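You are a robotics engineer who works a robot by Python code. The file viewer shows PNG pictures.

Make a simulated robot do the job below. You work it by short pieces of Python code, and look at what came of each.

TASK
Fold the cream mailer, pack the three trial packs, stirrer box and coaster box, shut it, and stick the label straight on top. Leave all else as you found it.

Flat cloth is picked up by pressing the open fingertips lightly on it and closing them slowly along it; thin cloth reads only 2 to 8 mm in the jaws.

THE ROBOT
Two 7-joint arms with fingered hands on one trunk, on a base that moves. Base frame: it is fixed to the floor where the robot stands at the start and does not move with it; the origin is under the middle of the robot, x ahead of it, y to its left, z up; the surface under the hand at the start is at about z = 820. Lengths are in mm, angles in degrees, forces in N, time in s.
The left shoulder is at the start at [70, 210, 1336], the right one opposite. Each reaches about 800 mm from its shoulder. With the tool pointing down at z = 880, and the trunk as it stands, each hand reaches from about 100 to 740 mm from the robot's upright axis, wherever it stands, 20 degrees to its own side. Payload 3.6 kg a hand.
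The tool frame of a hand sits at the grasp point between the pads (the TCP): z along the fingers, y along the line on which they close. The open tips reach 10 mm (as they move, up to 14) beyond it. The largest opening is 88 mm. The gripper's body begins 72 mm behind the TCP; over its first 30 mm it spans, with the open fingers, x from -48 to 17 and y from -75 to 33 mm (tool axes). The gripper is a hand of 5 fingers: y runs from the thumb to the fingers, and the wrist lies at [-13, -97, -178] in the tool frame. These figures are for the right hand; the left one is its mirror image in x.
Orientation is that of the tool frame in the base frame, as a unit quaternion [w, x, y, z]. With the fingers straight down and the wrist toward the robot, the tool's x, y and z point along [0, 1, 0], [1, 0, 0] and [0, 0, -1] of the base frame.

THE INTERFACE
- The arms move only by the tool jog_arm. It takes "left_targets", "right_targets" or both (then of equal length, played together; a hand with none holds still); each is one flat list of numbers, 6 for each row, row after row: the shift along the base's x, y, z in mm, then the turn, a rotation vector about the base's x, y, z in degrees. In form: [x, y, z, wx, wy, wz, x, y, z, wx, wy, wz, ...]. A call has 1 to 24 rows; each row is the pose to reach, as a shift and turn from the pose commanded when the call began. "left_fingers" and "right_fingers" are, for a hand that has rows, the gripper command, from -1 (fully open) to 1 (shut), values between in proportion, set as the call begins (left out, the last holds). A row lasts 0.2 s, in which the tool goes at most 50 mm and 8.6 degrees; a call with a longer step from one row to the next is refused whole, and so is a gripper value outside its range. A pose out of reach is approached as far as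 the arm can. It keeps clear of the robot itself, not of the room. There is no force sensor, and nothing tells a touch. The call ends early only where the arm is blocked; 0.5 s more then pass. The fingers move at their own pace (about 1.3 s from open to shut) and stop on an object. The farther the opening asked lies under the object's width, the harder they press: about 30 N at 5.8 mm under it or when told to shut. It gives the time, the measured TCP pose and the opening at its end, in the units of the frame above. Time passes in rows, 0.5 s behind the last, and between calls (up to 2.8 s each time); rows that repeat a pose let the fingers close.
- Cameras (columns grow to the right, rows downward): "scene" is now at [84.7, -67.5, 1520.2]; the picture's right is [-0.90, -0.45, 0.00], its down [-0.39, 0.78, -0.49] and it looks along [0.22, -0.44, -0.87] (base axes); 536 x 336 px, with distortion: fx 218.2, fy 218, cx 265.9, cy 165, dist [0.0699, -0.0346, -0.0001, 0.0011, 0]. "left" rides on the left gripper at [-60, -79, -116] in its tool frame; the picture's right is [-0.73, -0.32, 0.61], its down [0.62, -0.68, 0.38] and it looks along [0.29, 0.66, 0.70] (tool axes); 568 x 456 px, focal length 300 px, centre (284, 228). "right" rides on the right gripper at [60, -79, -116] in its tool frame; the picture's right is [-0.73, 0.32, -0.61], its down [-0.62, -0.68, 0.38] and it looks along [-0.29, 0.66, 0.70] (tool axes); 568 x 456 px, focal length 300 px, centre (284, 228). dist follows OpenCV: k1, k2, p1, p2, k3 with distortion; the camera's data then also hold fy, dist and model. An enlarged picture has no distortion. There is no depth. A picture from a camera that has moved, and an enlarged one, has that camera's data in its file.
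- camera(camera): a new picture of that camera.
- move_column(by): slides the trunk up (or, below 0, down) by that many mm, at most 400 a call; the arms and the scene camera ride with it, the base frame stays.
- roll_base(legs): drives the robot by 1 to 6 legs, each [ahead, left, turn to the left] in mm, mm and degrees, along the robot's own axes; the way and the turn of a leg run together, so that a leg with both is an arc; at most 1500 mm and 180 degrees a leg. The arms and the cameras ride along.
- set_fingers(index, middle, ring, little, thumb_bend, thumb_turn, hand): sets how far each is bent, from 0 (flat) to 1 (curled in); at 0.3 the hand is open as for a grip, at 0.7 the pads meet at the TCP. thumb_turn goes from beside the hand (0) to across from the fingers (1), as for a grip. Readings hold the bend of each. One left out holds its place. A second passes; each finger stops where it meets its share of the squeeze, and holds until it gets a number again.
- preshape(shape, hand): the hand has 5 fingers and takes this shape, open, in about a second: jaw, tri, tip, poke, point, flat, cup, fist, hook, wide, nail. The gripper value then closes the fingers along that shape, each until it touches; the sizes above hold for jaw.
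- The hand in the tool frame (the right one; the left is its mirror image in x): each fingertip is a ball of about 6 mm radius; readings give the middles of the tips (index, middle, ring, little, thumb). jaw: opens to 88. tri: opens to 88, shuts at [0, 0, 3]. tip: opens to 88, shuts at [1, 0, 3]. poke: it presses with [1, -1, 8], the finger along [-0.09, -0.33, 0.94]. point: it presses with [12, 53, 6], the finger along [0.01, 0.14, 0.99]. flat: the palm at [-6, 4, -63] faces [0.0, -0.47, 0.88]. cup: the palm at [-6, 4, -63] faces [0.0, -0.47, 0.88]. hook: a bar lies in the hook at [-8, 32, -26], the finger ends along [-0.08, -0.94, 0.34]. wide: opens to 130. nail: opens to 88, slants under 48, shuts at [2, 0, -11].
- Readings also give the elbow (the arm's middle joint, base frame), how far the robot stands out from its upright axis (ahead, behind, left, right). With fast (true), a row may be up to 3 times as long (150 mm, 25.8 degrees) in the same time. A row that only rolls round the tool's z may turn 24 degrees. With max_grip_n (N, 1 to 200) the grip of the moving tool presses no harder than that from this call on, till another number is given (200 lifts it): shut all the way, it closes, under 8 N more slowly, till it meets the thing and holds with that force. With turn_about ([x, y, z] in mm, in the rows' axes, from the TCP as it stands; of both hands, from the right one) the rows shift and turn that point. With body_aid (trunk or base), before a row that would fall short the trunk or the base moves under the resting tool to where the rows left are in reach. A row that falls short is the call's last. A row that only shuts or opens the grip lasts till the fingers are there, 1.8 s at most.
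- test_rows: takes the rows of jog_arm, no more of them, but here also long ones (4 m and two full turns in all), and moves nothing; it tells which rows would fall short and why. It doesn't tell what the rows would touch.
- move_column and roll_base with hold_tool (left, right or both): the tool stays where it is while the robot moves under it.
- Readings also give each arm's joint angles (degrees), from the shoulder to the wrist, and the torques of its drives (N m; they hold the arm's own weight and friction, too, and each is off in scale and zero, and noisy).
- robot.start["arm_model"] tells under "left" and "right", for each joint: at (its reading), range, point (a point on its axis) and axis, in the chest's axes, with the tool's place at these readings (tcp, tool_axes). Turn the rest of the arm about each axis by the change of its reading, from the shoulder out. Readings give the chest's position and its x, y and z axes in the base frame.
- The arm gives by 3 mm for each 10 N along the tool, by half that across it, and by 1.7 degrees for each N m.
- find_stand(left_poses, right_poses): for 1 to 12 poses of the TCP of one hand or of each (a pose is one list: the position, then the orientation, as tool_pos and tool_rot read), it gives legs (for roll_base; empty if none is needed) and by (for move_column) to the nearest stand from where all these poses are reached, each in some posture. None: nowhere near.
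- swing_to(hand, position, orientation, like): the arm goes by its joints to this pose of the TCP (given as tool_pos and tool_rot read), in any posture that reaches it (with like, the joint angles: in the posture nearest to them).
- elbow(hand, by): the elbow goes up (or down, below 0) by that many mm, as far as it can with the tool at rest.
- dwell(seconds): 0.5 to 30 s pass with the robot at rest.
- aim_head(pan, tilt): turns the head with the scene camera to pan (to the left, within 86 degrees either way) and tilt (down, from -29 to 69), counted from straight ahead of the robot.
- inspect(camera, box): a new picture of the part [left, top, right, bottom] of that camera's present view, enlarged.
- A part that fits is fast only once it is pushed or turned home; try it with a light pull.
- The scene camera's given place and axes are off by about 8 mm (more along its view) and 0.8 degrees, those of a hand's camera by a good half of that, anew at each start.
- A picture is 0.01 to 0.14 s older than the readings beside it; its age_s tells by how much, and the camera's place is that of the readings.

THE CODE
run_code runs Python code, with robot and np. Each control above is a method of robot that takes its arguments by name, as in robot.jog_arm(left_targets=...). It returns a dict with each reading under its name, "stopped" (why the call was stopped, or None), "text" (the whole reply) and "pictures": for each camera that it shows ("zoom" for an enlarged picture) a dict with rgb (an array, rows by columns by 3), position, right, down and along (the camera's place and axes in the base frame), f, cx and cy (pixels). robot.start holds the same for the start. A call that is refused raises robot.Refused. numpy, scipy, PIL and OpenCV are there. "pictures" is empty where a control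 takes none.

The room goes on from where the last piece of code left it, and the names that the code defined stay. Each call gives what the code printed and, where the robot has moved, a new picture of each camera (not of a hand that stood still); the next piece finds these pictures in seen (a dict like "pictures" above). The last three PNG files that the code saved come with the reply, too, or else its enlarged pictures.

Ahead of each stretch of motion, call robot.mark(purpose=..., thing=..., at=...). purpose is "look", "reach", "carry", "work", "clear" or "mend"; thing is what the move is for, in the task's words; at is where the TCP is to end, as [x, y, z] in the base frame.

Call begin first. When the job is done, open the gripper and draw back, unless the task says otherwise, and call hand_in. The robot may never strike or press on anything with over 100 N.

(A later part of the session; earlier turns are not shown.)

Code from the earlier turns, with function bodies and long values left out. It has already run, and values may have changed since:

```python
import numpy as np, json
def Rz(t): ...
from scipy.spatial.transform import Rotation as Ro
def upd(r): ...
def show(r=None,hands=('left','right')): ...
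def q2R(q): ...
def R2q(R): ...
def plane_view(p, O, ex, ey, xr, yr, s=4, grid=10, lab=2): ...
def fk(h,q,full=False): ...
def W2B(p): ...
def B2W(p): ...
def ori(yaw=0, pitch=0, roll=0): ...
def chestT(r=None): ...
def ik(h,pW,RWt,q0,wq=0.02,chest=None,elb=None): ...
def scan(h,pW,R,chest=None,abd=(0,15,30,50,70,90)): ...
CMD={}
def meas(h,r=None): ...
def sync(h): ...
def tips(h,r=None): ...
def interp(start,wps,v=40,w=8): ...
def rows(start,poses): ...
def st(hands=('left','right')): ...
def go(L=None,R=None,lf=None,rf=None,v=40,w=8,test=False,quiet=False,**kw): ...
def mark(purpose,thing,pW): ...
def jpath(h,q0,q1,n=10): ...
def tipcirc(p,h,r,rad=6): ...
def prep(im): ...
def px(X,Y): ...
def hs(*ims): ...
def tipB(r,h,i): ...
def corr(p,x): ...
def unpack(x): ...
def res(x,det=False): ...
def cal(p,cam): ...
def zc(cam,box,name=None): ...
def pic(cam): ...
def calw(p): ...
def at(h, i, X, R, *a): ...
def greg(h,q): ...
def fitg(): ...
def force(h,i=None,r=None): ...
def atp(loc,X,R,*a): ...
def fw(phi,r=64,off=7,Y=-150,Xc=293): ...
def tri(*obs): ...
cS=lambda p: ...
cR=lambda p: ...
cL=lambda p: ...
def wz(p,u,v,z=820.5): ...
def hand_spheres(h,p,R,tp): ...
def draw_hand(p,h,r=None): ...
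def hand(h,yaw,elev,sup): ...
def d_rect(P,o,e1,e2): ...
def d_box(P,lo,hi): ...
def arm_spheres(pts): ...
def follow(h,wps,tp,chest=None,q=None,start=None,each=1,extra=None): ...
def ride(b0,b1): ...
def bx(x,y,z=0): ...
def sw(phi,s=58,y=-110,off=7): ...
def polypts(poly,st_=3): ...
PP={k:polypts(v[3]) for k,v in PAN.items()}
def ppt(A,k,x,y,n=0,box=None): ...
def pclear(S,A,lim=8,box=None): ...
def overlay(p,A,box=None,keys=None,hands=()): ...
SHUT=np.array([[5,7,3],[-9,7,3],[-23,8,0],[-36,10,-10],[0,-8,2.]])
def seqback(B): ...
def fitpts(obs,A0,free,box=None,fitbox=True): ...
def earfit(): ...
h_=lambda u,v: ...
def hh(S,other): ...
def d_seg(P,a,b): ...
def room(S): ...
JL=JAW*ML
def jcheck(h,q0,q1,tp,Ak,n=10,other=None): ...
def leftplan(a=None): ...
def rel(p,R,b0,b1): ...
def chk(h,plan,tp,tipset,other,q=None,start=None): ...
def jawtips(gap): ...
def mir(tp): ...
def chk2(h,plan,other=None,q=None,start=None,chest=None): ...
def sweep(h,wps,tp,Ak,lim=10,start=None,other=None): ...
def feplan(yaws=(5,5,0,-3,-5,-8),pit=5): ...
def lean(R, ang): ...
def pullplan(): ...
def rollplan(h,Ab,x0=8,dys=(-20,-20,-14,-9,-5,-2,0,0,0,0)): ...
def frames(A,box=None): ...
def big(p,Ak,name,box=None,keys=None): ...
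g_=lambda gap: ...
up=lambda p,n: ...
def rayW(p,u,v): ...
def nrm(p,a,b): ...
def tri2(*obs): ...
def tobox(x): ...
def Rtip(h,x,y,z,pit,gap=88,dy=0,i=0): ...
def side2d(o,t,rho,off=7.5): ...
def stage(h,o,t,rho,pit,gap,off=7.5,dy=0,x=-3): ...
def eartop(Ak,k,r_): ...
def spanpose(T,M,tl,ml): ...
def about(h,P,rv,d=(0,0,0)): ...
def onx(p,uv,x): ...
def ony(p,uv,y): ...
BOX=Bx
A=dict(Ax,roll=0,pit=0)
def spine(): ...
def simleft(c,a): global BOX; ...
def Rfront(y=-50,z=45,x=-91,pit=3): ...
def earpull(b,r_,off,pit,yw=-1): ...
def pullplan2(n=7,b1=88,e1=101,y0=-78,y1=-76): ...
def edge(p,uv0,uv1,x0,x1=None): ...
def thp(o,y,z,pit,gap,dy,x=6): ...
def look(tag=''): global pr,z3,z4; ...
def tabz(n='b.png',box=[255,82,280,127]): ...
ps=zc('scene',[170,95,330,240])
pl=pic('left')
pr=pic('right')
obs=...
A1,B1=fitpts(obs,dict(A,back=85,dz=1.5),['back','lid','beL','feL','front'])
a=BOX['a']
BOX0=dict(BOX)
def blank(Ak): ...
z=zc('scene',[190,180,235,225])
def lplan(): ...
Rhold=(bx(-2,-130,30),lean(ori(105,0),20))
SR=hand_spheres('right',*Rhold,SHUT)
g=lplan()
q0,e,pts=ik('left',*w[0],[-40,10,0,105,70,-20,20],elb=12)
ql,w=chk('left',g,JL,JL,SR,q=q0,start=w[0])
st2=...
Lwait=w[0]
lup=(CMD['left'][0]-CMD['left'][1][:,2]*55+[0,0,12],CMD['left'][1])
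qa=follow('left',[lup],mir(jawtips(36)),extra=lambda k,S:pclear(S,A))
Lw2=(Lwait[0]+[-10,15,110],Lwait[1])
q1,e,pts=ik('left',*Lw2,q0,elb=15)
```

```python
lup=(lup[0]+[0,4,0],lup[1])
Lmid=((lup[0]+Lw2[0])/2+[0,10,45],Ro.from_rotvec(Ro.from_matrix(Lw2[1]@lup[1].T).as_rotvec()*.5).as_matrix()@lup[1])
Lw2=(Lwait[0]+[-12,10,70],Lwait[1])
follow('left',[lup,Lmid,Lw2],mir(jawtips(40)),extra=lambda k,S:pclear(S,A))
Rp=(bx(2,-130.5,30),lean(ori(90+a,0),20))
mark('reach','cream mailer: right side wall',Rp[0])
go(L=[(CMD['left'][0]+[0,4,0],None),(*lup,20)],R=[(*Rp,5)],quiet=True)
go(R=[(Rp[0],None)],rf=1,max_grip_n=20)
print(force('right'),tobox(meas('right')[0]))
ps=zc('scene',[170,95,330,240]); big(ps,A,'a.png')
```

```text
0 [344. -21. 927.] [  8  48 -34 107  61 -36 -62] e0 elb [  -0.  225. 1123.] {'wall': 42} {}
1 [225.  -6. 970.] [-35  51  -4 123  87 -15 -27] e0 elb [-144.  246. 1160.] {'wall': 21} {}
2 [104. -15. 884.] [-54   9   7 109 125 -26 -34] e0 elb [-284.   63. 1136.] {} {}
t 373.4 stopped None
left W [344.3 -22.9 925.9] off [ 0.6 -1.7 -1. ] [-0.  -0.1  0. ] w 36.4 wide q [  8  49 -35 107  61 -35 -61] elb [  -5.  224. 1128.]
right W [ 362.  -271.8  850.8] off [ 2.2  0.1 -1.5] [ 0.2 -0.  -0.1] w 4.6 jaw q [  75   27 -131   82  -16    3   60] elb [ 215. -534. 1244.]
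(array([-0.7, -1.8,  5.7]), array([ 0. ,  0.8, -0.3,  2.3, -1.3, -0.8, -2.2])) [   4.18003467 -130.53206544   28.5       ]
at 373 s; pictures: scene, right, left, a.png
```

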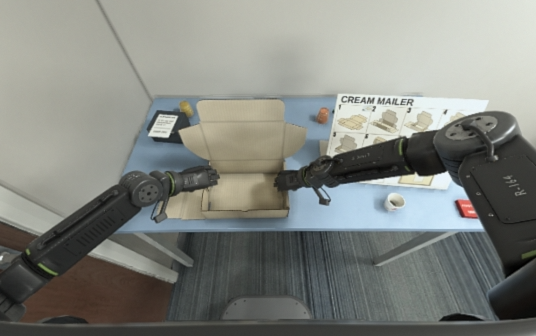

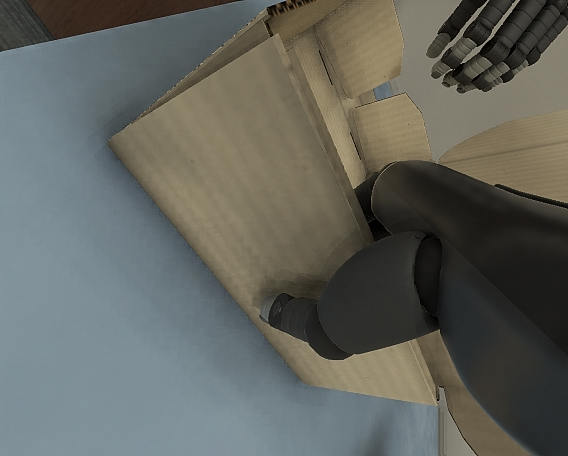

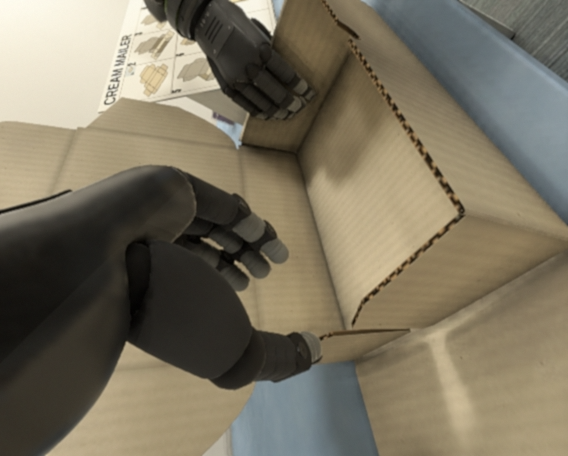

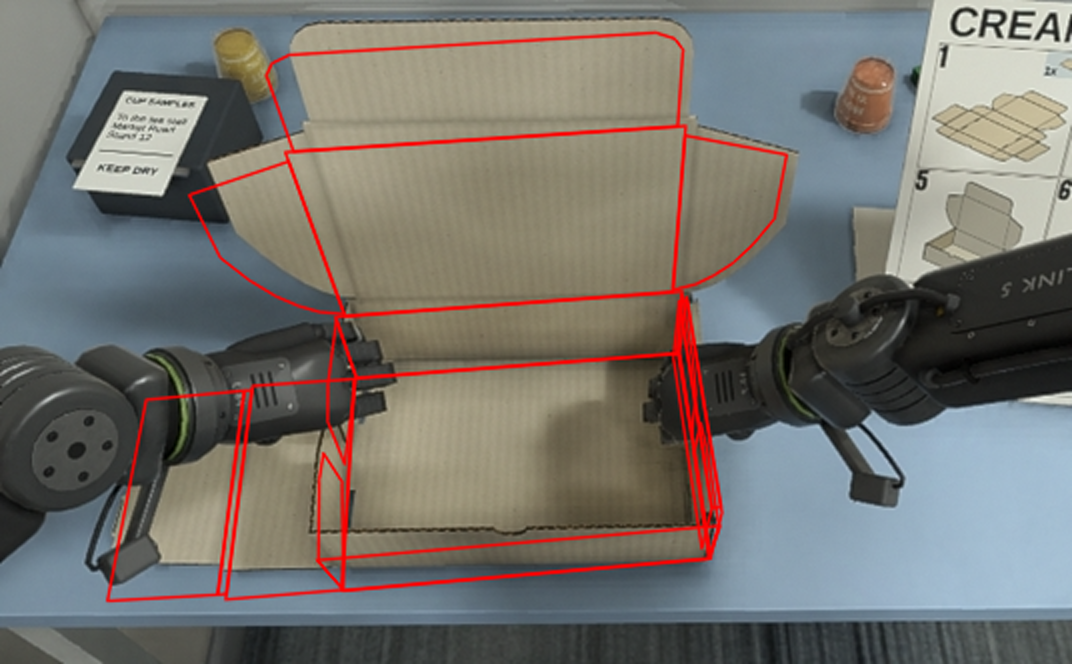

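```python
print([tobox(t).round(1) for t in tips('right')])
pr=pic('right')
obs=[(ps,'lid',(333,123),h_(303,122)),(ps,'lid',(333,-123),h_(695,126)),(ps,'front',(-164.5,130),h_(311,531)),(ps,'front',(-164.5,-130),h_(716,525)),(ps,'base',(-87.5,-131.5),h_(707,559)),(ps,'base',(-87.5,131.5),h_(340,568)),(pr,'base',(-87.5,-131.5),(110,141)),(pr,'base',(87.5,-131.5),(304,384))]
A1,B1=fitpts(obs,A,['lid','front'])
BOX.update(B1);A.update(A1);a=BOX['a']
loc=tobox(CMD['right'][0]);print(loc)
da=15.5-a
Rt=(np.r_[332,-245,822.3]+Rz(np.radians(15))@loc,Rz(np.radians(da))@CMD['right'][1])
follow('right',[Rt],SHUT)
Lmid=(Lmid[0]+[0,-35,-5],Lmid[1])
follow('left',[Lmid,Lw2],mir(jawtips(40)),extra=lambda k,S:pclear(S,A));sweep('left',[Lmid,Lw2],mir(jawtips(40)),A,lim=12)
go(L=[Lmid,Lw2],R=[(*Rt,9)],test=True)
```

```text
[array([   2. , -123.4,   24. ]), array([  14.8, -123.3,   29.1]), array([  25.3, -124.8,   36.3]), array([  34.6, -124.9,   50.2]), array([   3.6, -139.3,   26.3])]
fit {'lid': 1.6, 'front': 86.1} [ 354.3 -145.1] 0.8 res [3.1 3.8 2.1 1.4 0.8 0.8 1.5 2.7]
[   3.85783239 -126.92836682   30.        ]
0 [ 369. -367.  852.] [  72   37 -124   71  -20   30   43] e0 elb [ 185. -576. 1239.] {'table': 21} 
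0 [225. -41. 965.] [-32  41  -6 125  69 -22 -16] e0 elb [-155.  207. 1121.] {} {}
1 [104. -15. 884.] [-54   7   9 109 121 -28 -31] e0 elb [-284.   51. 1133.] {} {}
18 rows: every row is in reach
left fingertips at the last pose, as now bent (base frame): [[118.0, -48.0, 882.0], [114.0, -44.0, 869.0], [110.0, -38.0, 857.0], [107.0, -25.0, 849.0], [68.0, -58.0, 889.0]]
right fingertips at the last pose, as now bent (base frame): [[224.0, -462.0, 847.0], [237.0, -462.0, 852.0], [249.0, -463.0, 859.0], [257.0, -463.0, 873.0], [227.0, -478.0, 849.0]]
at 373 s; pictures: scene
```

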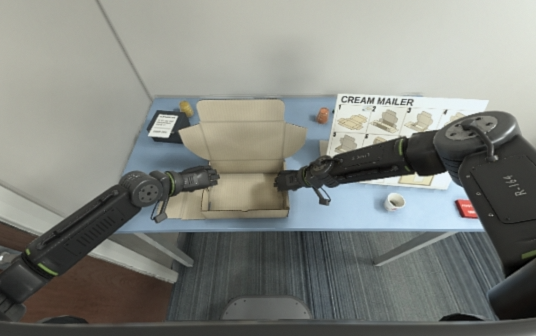

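```python
mark('carry','cream mailer',Rt[0])
go(L=[Lmid,Lw2],R=[(CMD['right'][0],None),(CMD['right'][0],None),(*Rt,8)])
mark('reach','cream mailer: left side flap',Lwait[0])
upd(robot.preshape(shape='jaw',hand='left'))
BOX['c']=np.array([332.,-245]);BOX['a']=15
ps=zc('scene',[180,95,360,255]); big(ps,A,'a.png')
pl=pic('left');big(pl,A,'b.png');pr=pic('right');big(pr,A,'c.png')
```

```text
t 378.5 stopped None
left W [105.1 -18.3 884.4] off [ 0.7 -3.4  0.3] [-0.1  0.1  0. ] w 36.4 wide q [-54  10   7 109 126 -26 -35] elb [-285.   61. 1138.]
right W [ 369.2 -365.8  850.3] off [ 0.6  0.8 -2. ] [ 0.3  0.6 -0.2] w 3.2 jaw q [  71   36 -124   71  -21   30   44] elb [ 187. -577. 1237.]
at 381 s; pictures: scene, right, left, a.png, b.png, c.png
```

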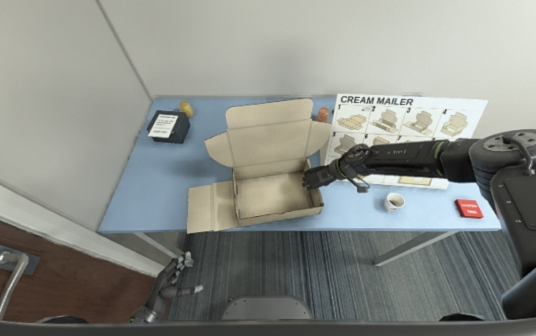

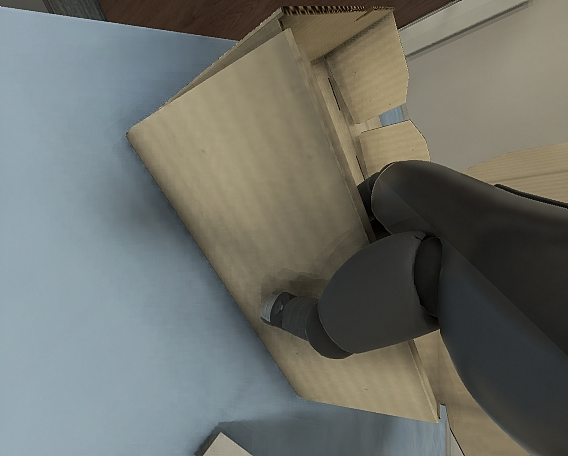

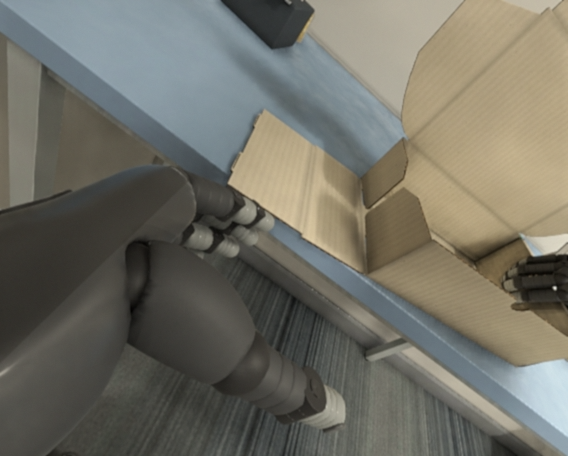

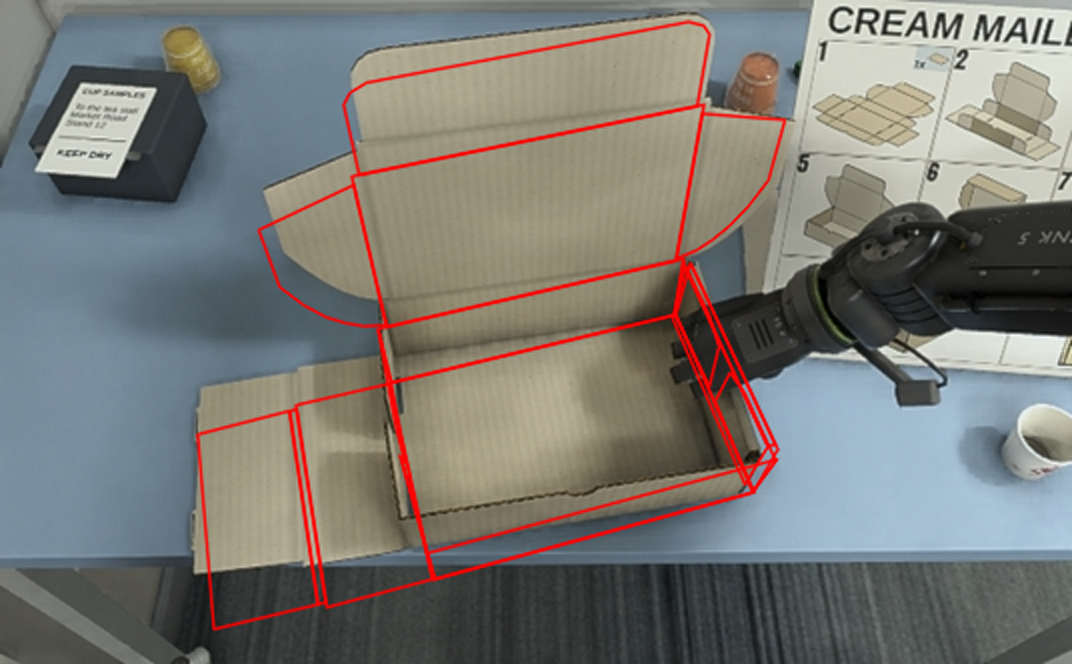

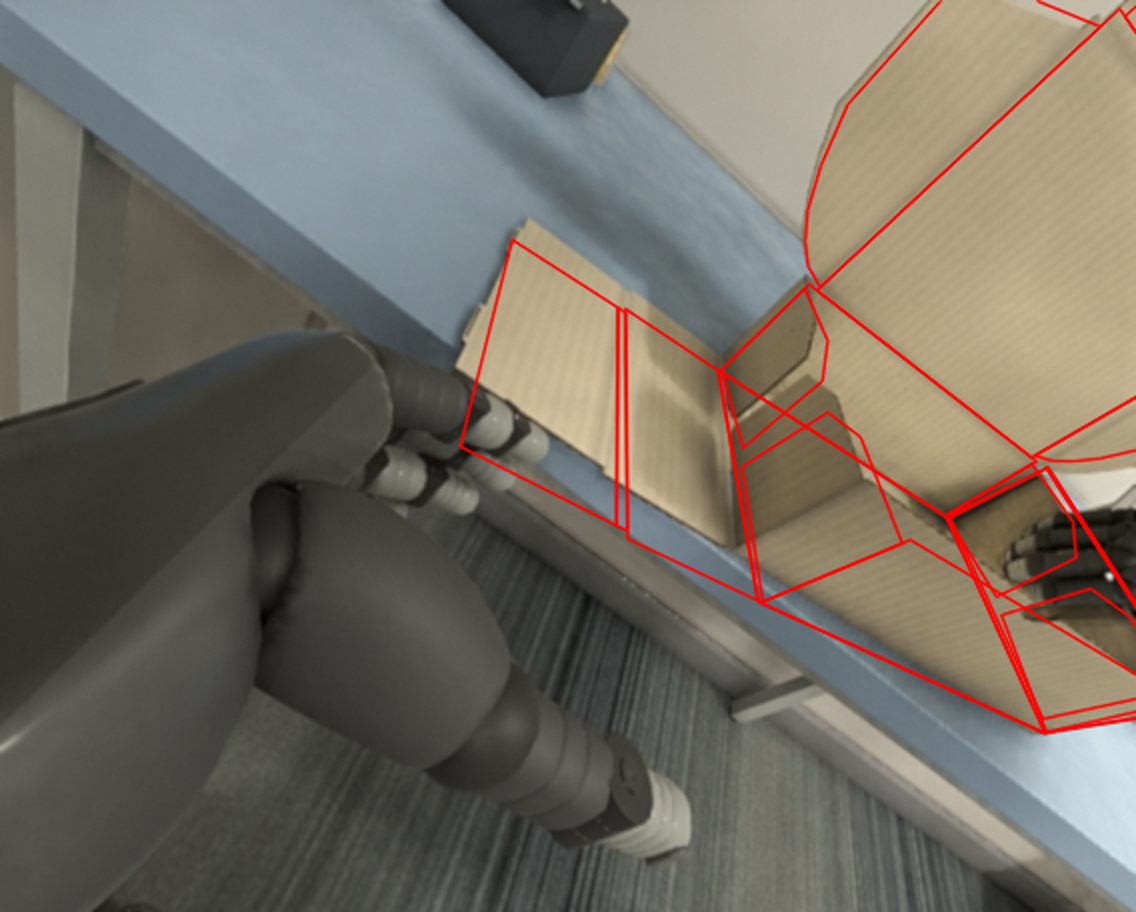

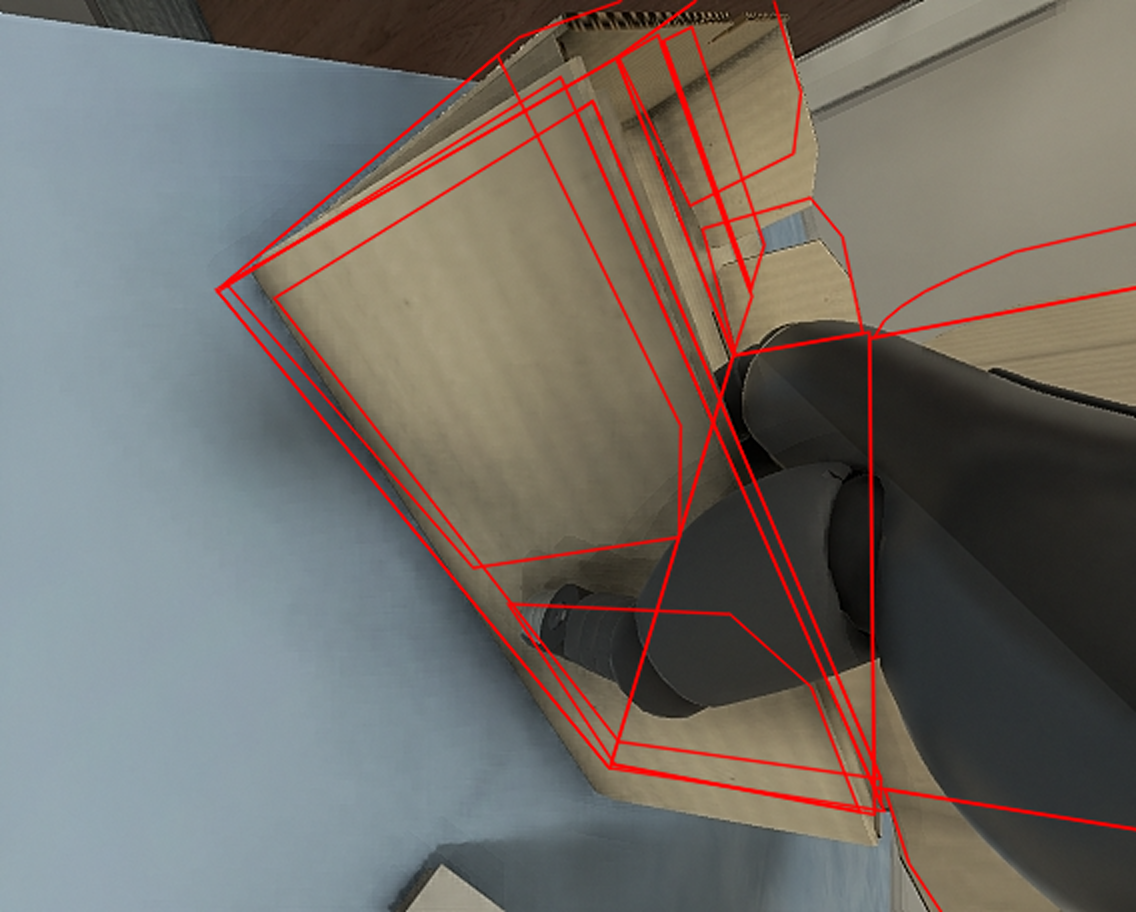

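```python
obs=[(ps,'lid',(333,123),h_(358,143)),(ps,'lid',(333,-123),h_(708,99)),(ps,'front',(-164.5,130),h_(400,517)),(ps,'base',(-87.5,-131.5),h_(746,494)),(ps,'inL',(-81,294),h_(195,572)),(ps,'inL',(81,294),h_(201,387)),(ps,'outL',(87,212),h_(298,366)),(ps,'outL',(-87,212),h_(304,564)),
 (pl,'inL',(81,294),h_(527,219)),(pl,'inL',(-81,294),h_(455,366)),(pl,'outL',(-87,212),h_(604,473)),(pl,'base',(-87.5,131.5),h_(733,547)),(pl,'front',(-164.5,130),h_(865,477)),(pr,'base',(-87.5,-131.5),h_(254,270)),(pr,'base',(87.5,-131.5),h_(596,793))]
A1,B1=fitpts(obs,A,['lid','front','outL'])
BOX.update(B1);A.update(A1);a=BOX['a']
PA=blank(A);print(room(np.c_[PA,np.zeros(len(PA))])['sheet'],'overhang',232-bx(-81,294)[0],'edge',wz(pl,*h_(0,62)),wz(pl,*h_(830,650)),wz(ps,*h_(100,555)),wz(ps,*h_(900,550)))
print([tobox(t).round(1) for t in tips('right')])
Rt2=(CMD['right'][0]+[-2,2,0],Rz(np.radians(8))@CMD['right'][1]);follow('right',[Rt2],SHUT)
```

```text
fit {'lid': 0.2, 'front': 86.2, 'outL': -0.7} [ 344.4 -239.3] 9.0 res [1.  3.1 1.7 5.6 2.  2.  1.8 1.4 2.1 0.2 2.7 1.4 2.7 1.8 2.6]
18 overhang 13.822771463589532 edge [201.9 225.4 820.5] [ 219.9 -194.2  820.5] [234.3 117.  820.5] [ 233.8 -502.   820.5]
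[array([  -0.5, -122. ,   22.4]), array([  11.7, -120.7,   28. ]), array([  25.5, -120.9,   35.1]), array([  33.6, -120.1,   50.5]), array([   6.5, -137.8,   26.5])]
0 [ 367. -365.  852.] [  71   35 -123   67  -23   38   40] e0 elb [ 188. -567. 1235.] {'table': 21}
at 381 s; pictures: none, as the robot has not moved
```

```python
Rt2=(CMD['right'][0]+[-2,3,0],Rz(np.radians(8))@CMD['right'][1])
mark('carry','cream mailer',Rt2[0])
go(R=[Rt2],rf=1,max_grip_n=200,w=2)
ps=zc('scene',[180,95,360,255]); up(ps,'a.png')
pl=pic('left');up(pl,'b.png');pr=pic('right')
```

```text
t 382.6 stopped None
left W [105.  -18.3 884.4] off [ 0.7 -3.3  0.3] [-0.1  0.1  0. ] w 79.9 jaw q [-54  10   7 109 126 -26 -35] elb [-285.   61. 1138.]
right W [ 368.3 -363.5  850.6] off [ 1.7  0.1 -1.7] [-0.2  0.1 -0.1] w 1.4 jaw q [  71   34 -124   67  -23   37   40] elb [ 188. -569. 1235.]
at 384 s; pictures: scene, right, a.png, b.png
```

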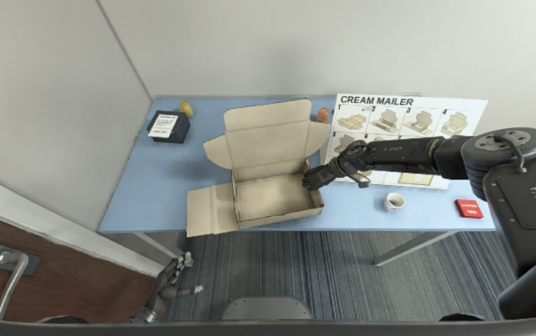

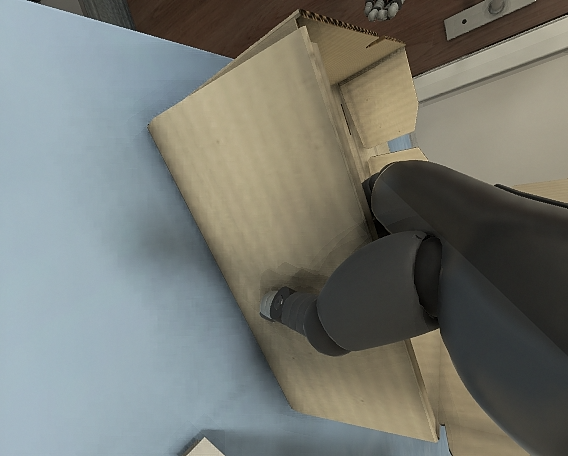

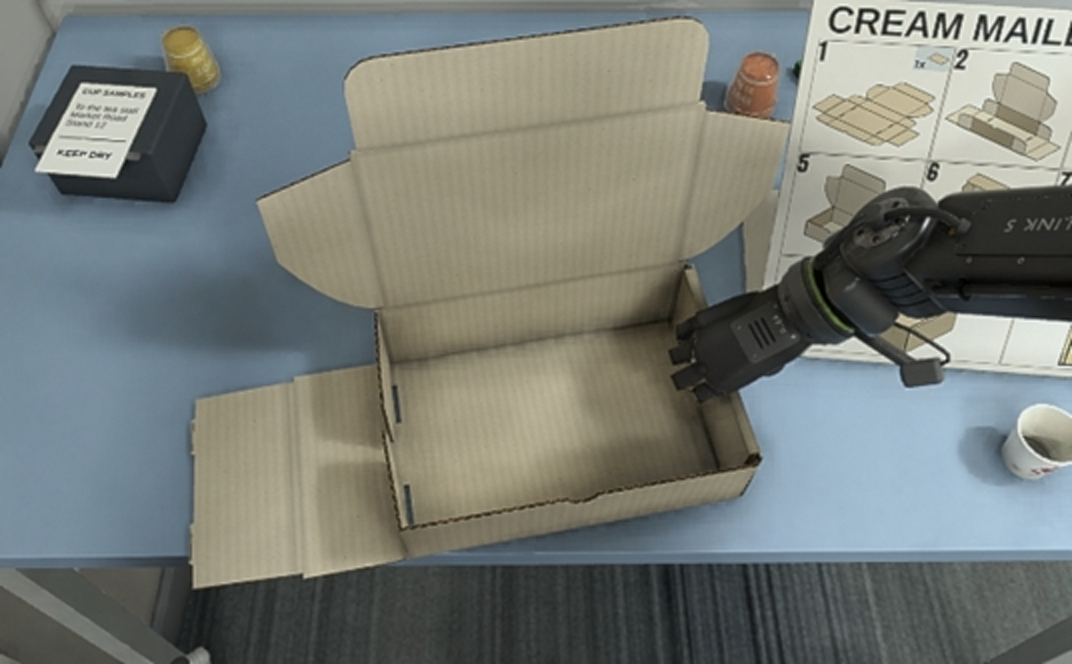

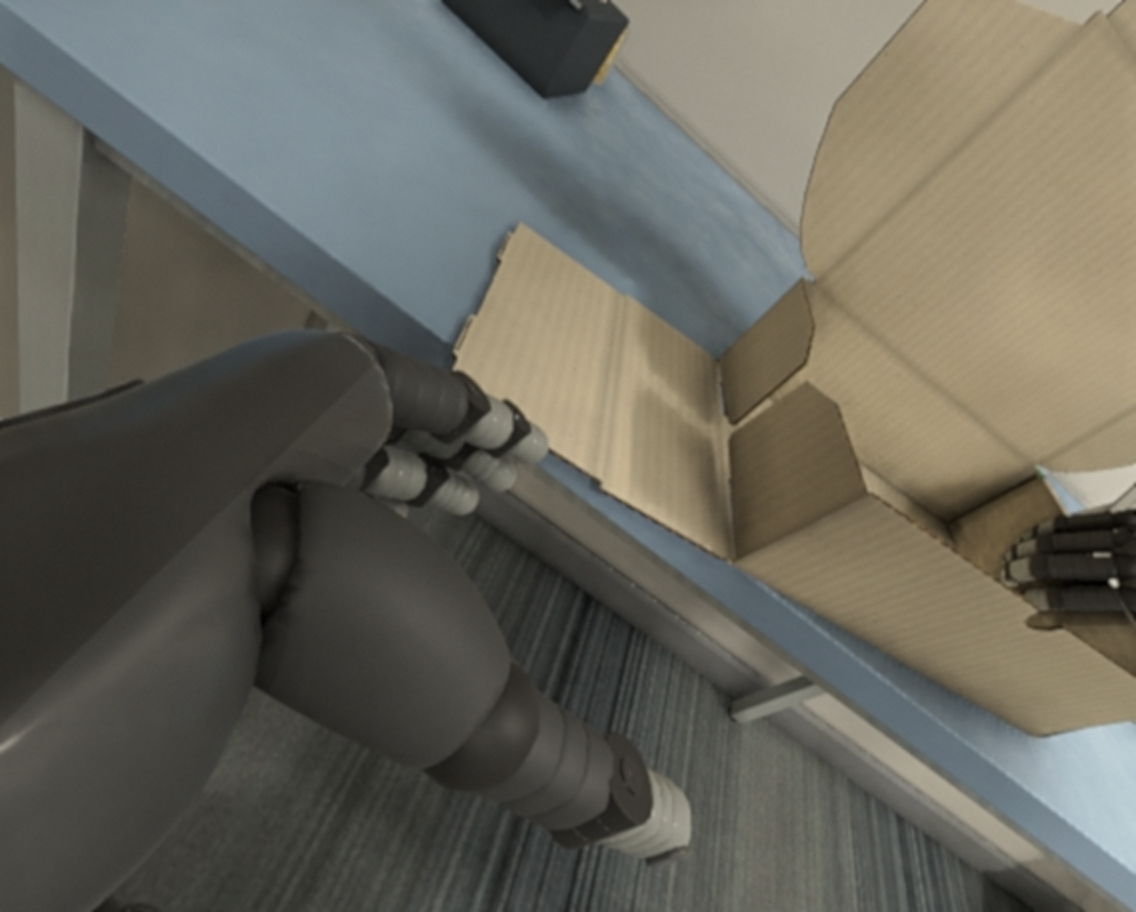

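```python
obs=[(ps,'lid',(333,123),h_(351,151)),(ps,'lid',(333,-123),h_(704,102)),(ps,'front',(-164.5,130),h_(401,527)),(ps,'front',(-164.5,-130),h_(760,461)),(ps,'base',(-87.5,-131.5),h_(743,497)),(ps,'inL',(-81,294),h_(194,587)),(ps,'inL',(81,294),h_(196,400)),(ps,'outL',(87,212),h_(294,377)),(ps,'outL',(-87,212),h_(303,577)),(ps,'base',(45,127),h_(397,403)),(ps,'base',(-45,127),h_(409,505)),(ps,'feL',(-146,211),h_(385,433)),(ps,'beL',(89,211),h_(393,440)),
 (pl,'inL',(81,294),h_(520,224)),(pl,'outL',(-87,212),h_(600,488)),(pl,'base',(-87.5,131.5),h_(734,561)),(pl,'front',(-164.5,130),h_(866,491)),(pl,'feL',(-146,211),h_(808,383))]
A1,B1=fitpts(obs,A,['lid','front','outL','feL','beL'])
BOX.update(B1);A.update(A1);a=BOX['a'];A['outL']=0
print('edge',wz(pl,*h_(0,12)),wz(pl,*h_(440,338)),wz(pl,*h_(830,630)),'corner',bx(-81,294),bx(-81.5,278))
def lplan():
    a=BOX['a'];g=[]
    for ph,t,x,rho,off,R in ((0,0,-100,62,17,hand('left',a-33,22,90)),(0,0,-71,62,14,hand('left',a-33,22,90)),(9,0,-70,61,8,hand('left',a-33,21,90)),(20,0,-64,58,8,hand('left',a-34,20,85)),(32,0,-58,55,8,hand('left',a-38,18,75)),
        (47,2,-52,55,8,hand('left',a-46,14,55)),(62,5,-42,55,8,hand('left',a-57,12,30)),(78,12,-30,56,8,hand('left',a-67,13,10)),(87,30,-18,55,8,hand('left',a-77,15,0)),(86,60,-10,54,7.5,ori(a-84,34))):
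        Ak=dict(A,outL=ph,spL=t/2,inL=t/2);g.append((ppt(Ak,'inL',x,218+rho,-off),R,Ak,0))
    return g
g=lplan();ql,w=chk('left',g,JL,JL,'right')
print([x[0].round() for x in g[:4]])
```

```text
fit {'lid': 0.1, 'front': 86.9, 'outL': -0.9, 'feL': 86.2, 'beL': 87.0} [ 338.8 -237.4] 10.2 res [0.4 1.5 0.8 1.4 3.4 2.2 1.7 1.4 1.6 1.3 0.6 0.8 1.7 2.6 3.  2.5 3.3 1.5]
edge [224.  248.1 820.5] [228.9  51.5 820.5] [ 233.  -195.3  820.5] corner [206.76645573  37.46421234 822.3       ] [209.12053721  21.63044146 822.3       ]
0 [148.  -3. 813.] [-39   9   7  89 127 -32 -39] e0 elb [-223.   60. 1080.] {'table': 35} ({}, (383, 'th_t', 'ix_p'))
1 [176.   3. 816.] [-35  12   5  88 126 -29 -35] e0 elb [-205.   73. 1073.] {'table': 7} ({'inL': (1, 'ix_d')}, (371, 'th_t', 'ix_p'))
2 [177.   1. 845.] [-38  14   4  95 125 -25 -31] e0 elb [-218.   84. 1084.] {'table': 10} ({'inL': (-2, 'ix_d')}, (366, 'th_t', 'ix_p'))
3 [183.  -4. 868.] [-40  16   3 101 123 -23 -31] e0 elb [-222.   97. 1090.] {'table': 16} ({'inL': (0, 'ix_d')}, (359, 'th_t', 'ix_p'))
4 [190. -11. 887.] [-39  19   2 104 119 -24 -36] e0 elb [-218.  110. 1092.] {'table': 35} ({'inL': (1, 'ix_t')}, (348, 'ix_t', 'mi_p'))
5 [200. -19. 905.] [-36  21   4 106 115 -33 -50] e0 elb [-202.  119. 1086.] {} ({'inL': (1, 'ix_t')}, (324, 'ix_t', 'ri_p'))
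6 [225. -30. 919.] [-28  24   2 105 110 -42 -67] e0 elb [-164.  137. 1076.] {} ({'inL': (1, 'ix_t')}, (292, 'ix_t', 'ri_p'))
7 [259. -57. 934.] [-18  28  -4 104 103 -46 -77] e0 elb [-114.  149. 1066.] {} ({'inL': (1, 'ix_t')}, (250, 'ix_t', 'ri_p'))
8 [289. -87. 933.] [ -6  28 -11  98  99 -53 -83] e0 elb [ -56.  145. 1059.] {} ({'inL': (1, 'ix_t')}, (208, 'ix_t', 'palm'))
9 [ 305. -105.  919.] [  3  26 -17  91  96 -59 -83] e0 elb [ -14.  137. 1058.] {} ({'inL': (0, 'mi_t')}, (182, 'mi_t', 'palm'))
[array([191.,  20., 806.]), array([219.,  25., 809.]), array([220.,  24., 838.]), array([228.,  17., 865.])]
at 384 s; pictures: none, as the robot has not moved
```

```python
mark('reach','cream mailer: left side flap',w[1][0])
go(L=[(*w[0],30),(*w[1],12)],quiet=True)
mark('work','cream mailer: left side flap',w[-1][0])
go(L=[(*x,12) for x in w[2:5]])
print(force('left')[0],force('right')[0])
ps=zc('scene',[180,95,360,255]); big(ps,g[4][2],'a.png')
pl=pic('left');big(pl,g[4][2],'b.png')
```

```text
t 387.9 stopped None
left W [189.3 -11.7 885.9] off [-0.2 -0.3 -1. ] [0.1 0.2 0.3] w 79.3 jaw q [-40  19   2 104 121 -24 -37] elb [-216.  109. 1093.]
right W [ 367.6 -363.4  851.7] off [ 1.   0.2 -0.6] [ 0.   0.4 -0.5] w 0.1 jaw q [  71   35 -124   68  -23   37   41] elb [ 189. -570. 1234.]
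[ 6.6 -6.5 -1.4] [-0.9 -2.   5. ]
at 389 s; pictures: scene, left, a.png, b.png
```

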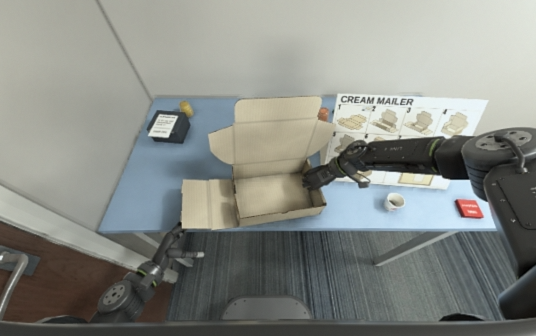

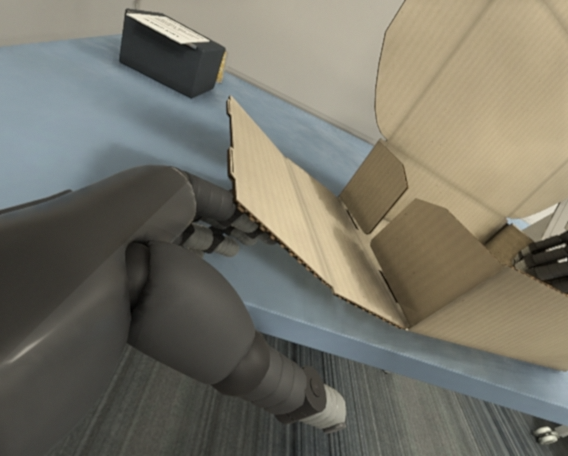

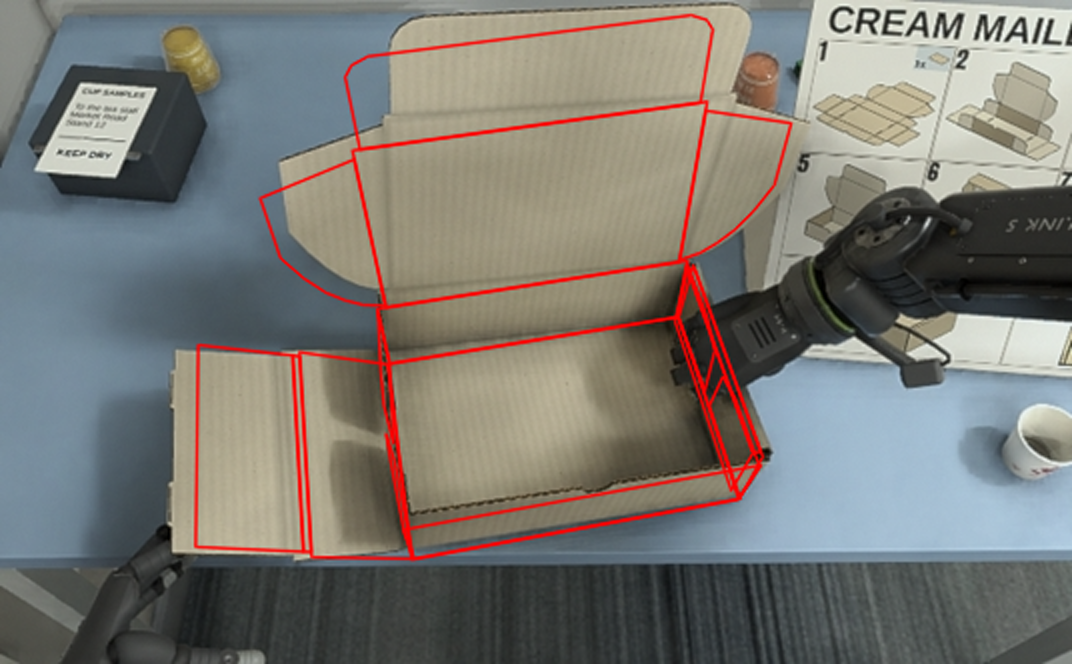

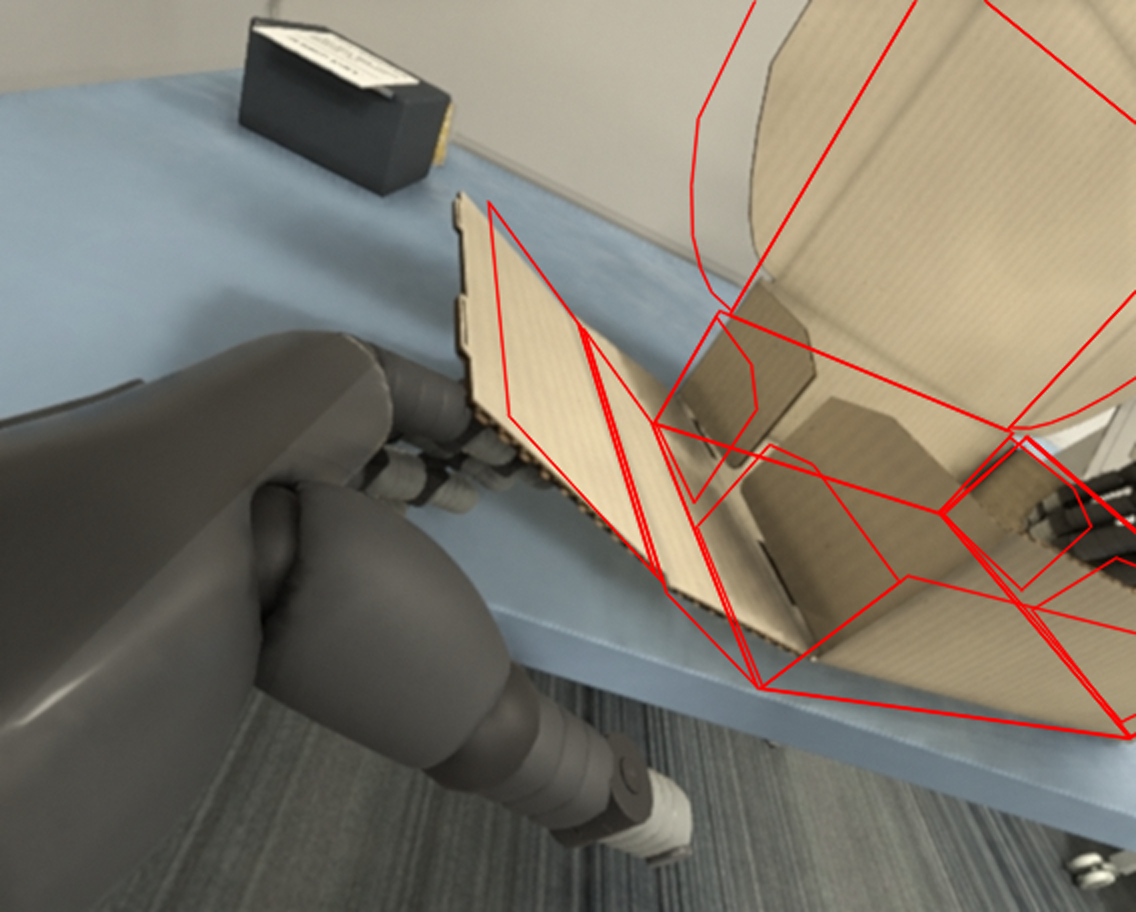

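```python
Rf=lean(ori(90+a,0),6)
p0=tobox(CMD['right'][0])
rw=[(bx(p0[0],-130,60),lean(ori(98+a,0),16),30),(bx(0,-128,100),lean(ori(92+a,0),10),30),(bx(0,-66,98),Rf),(bx(0,-58,30),Rf,35)]
follow('right',rw+[(bx(0,-58,8),Rf)],SHUT,extra=lambda k,S:pclear(S,A))
mark('mend','cream mailer: hold the floor down',bx(0,-58,8))
go(L=[(*w[3],12),(w[2][0]+[0,0,4],w[2][1],12)],quiet=True)
go(R=[(CMD['right'][0],None)],rf=g_(30),quiet=True)
go(R=rw[:2],quiet=True)
go(R=rw[2:],rf=g_(4))
ps=zc('scene',[180,95,360,255]); big(ps,dict(A,outL=11),'a.png')
pl=pic('left');big(pl,dict(A,outL=11),'b.png');pr=pic('right');big(pr,dict(A,outL=11),'c.png')
```

```text
0 [ 367. -364.  882.] [  81   36 -132   78  -23   28   55] e0 elb [ 197. -575. 1275.] {} {'feR': (4, 'ix_t'), 'beR': (1, 'mi_t'), 'outR': (-1, 'th_t'), 'spR': (4, 'li_t'), 'inR': (-4, 'ix_t')}
1 [ 362. -363.  922.] [  89   37 -137   84  -21   29   65] e0 elb [ 200. -580. 1311.] {} {}
2 [ 351. -302.  920.] [  90   28 -139   85  -18   25   74] e0 elb [ 223. -539. 1314.] {} {}
3 [ 349. -295.  852.] [  77   24 -134   72  -18   25   69] e0 elb [ 220. -519. 1254.] {'table': 22} {}
4 [ 349. -295.  830.] [  73   23 -132   67  -17   27   66] e0 elb [ 216. -511. 1233.] {'table': 0} {'base': (-3, 'ix_t')}
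t 395.4 stopped None
left W [ 1.761e+02 -1.000e-01  8.465e+02] off [-1.1 -1.3 -2.2] [-0.  -0.1  0.1] w 78.9 jaw q [-39  14   4  96 126 -26 -32] elb [-222.   82. 1085.]
right W [ 347.8 -290.5  850.1] off [-1.3  4.1 -2.2] [-0.1  0.2 -0.3] w 5.8 jaw q [  75   25 -129   73  -28   26   76] elb [ 212. -525. 1241.]
at 397 s; pictures: scene, right, left, a.png, b.png, c.png
```

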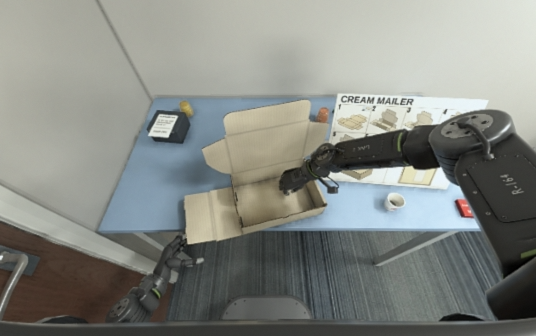

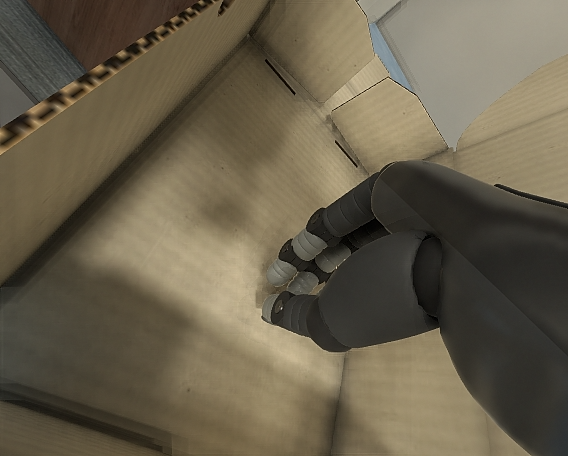

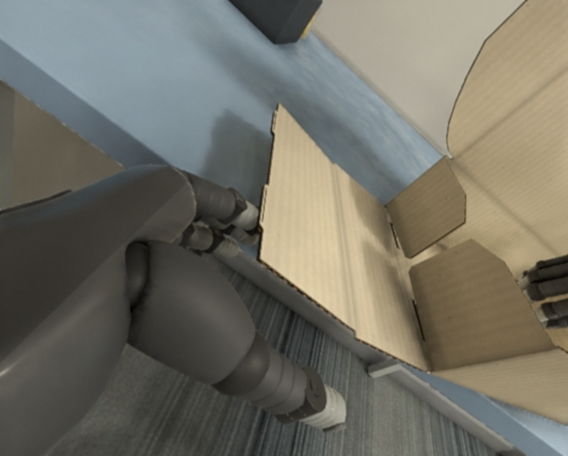

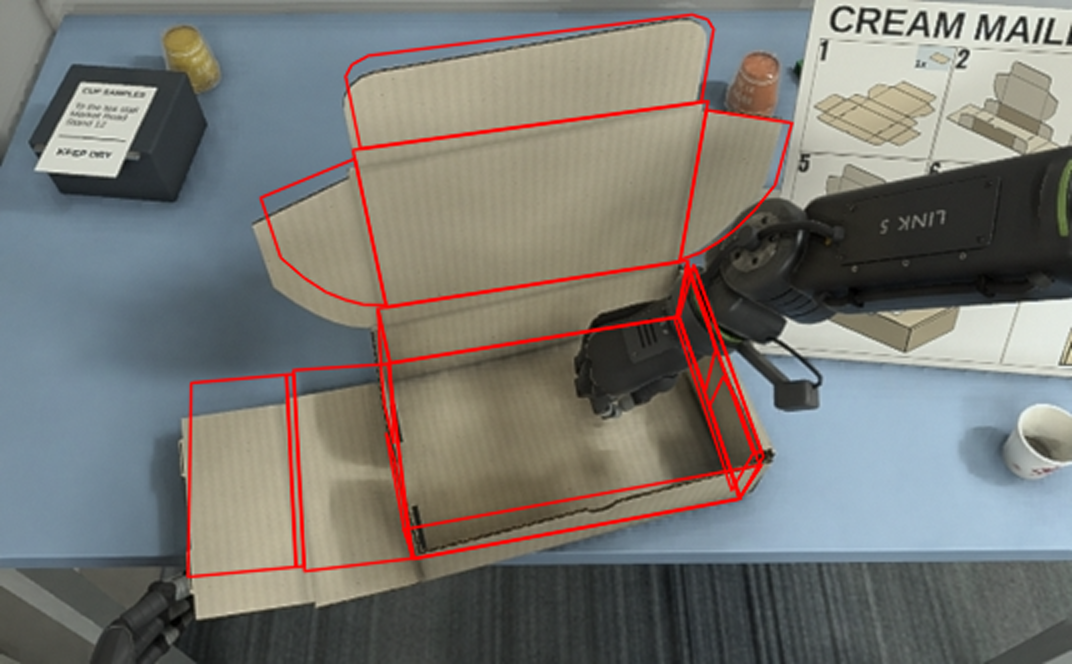

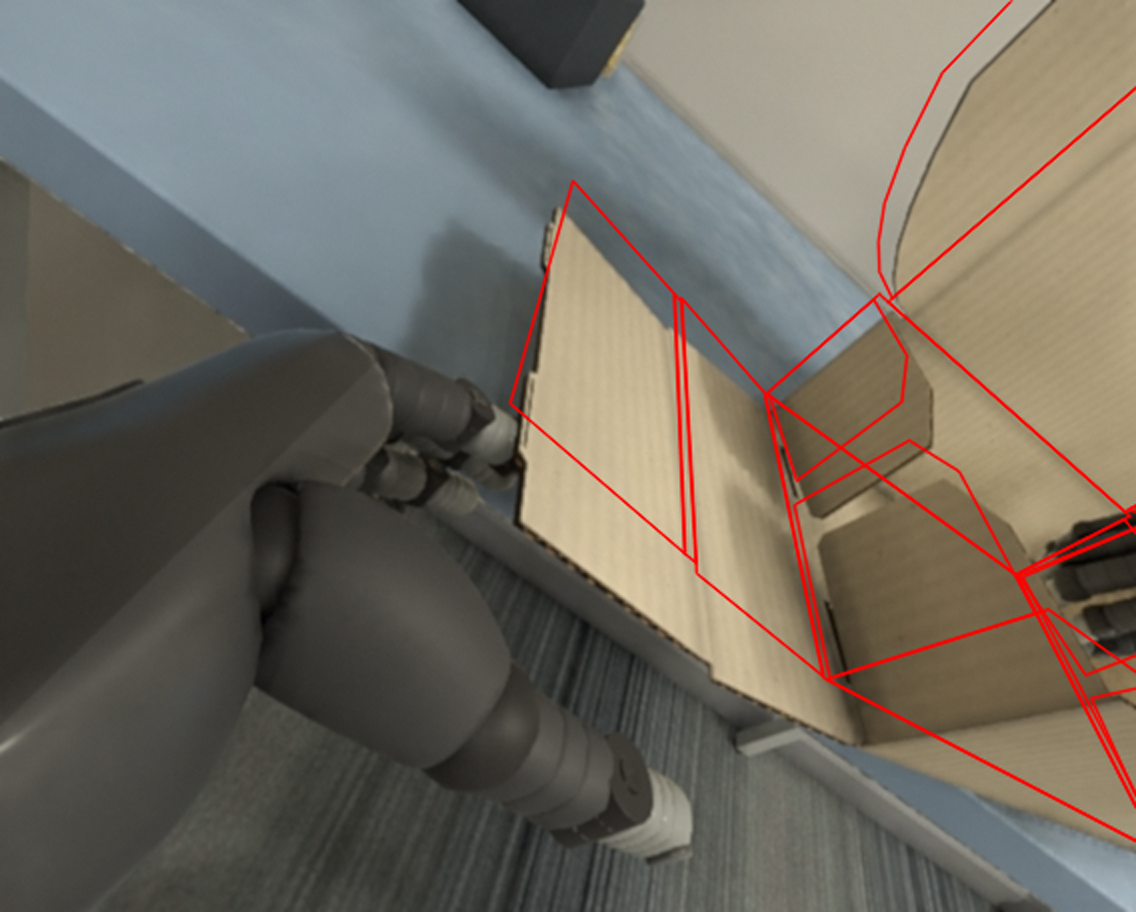

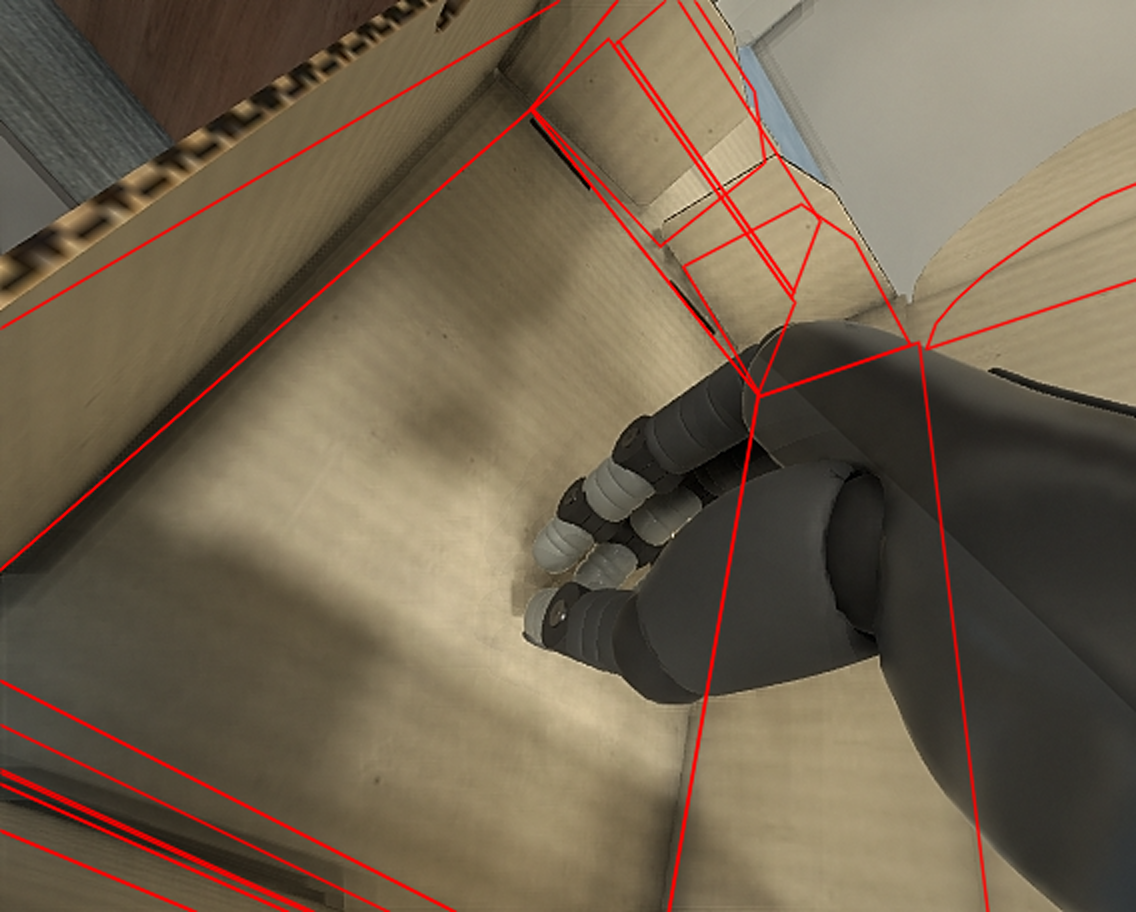

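```python
go(R=[(bx(0,-58,15),Rf,15),(bx(0,-58,7),Rf,4)])
print(force('right')[0],[tobox(t).round(1) for t in tips('right')])
ps=zc('scene',[180,95,360,255]); up(ps,'a.png')
pl=pic('left');up(pl,'b.png');pr=pic('right');up(pr,'c.png')
```

```text
t 400.4 stopped None
left W [175.9   0.  846.4] off [-1.3 -1.2 -2.3] [-0.  -0.1  0.1] w 79.0 jaw q [-39  14   4  96 126 -26 -32] elb [-219.   80. 1088.]
right W [ 349.6 -291.4  832.8] off [0.6 3.1 3.5] [-0.1  0.1 -0.3] w 2.4 jaw q [  72   24 -127   68  -28   27   74] elb [ 211. -523. 1229.]
[-0.7 -2.  -9.4] [array([ -3.5, -48.4,   7.1]), array([ 10.2, -46.9,   8.2]), array([ 23.8, -47.3,  12.6]), array([ 36.2, -45.1,  24.2]), array([  3.4, -64.4,   7.9])]
at 402 s; pictures: scene, right, a.png, b.png, c.png
```

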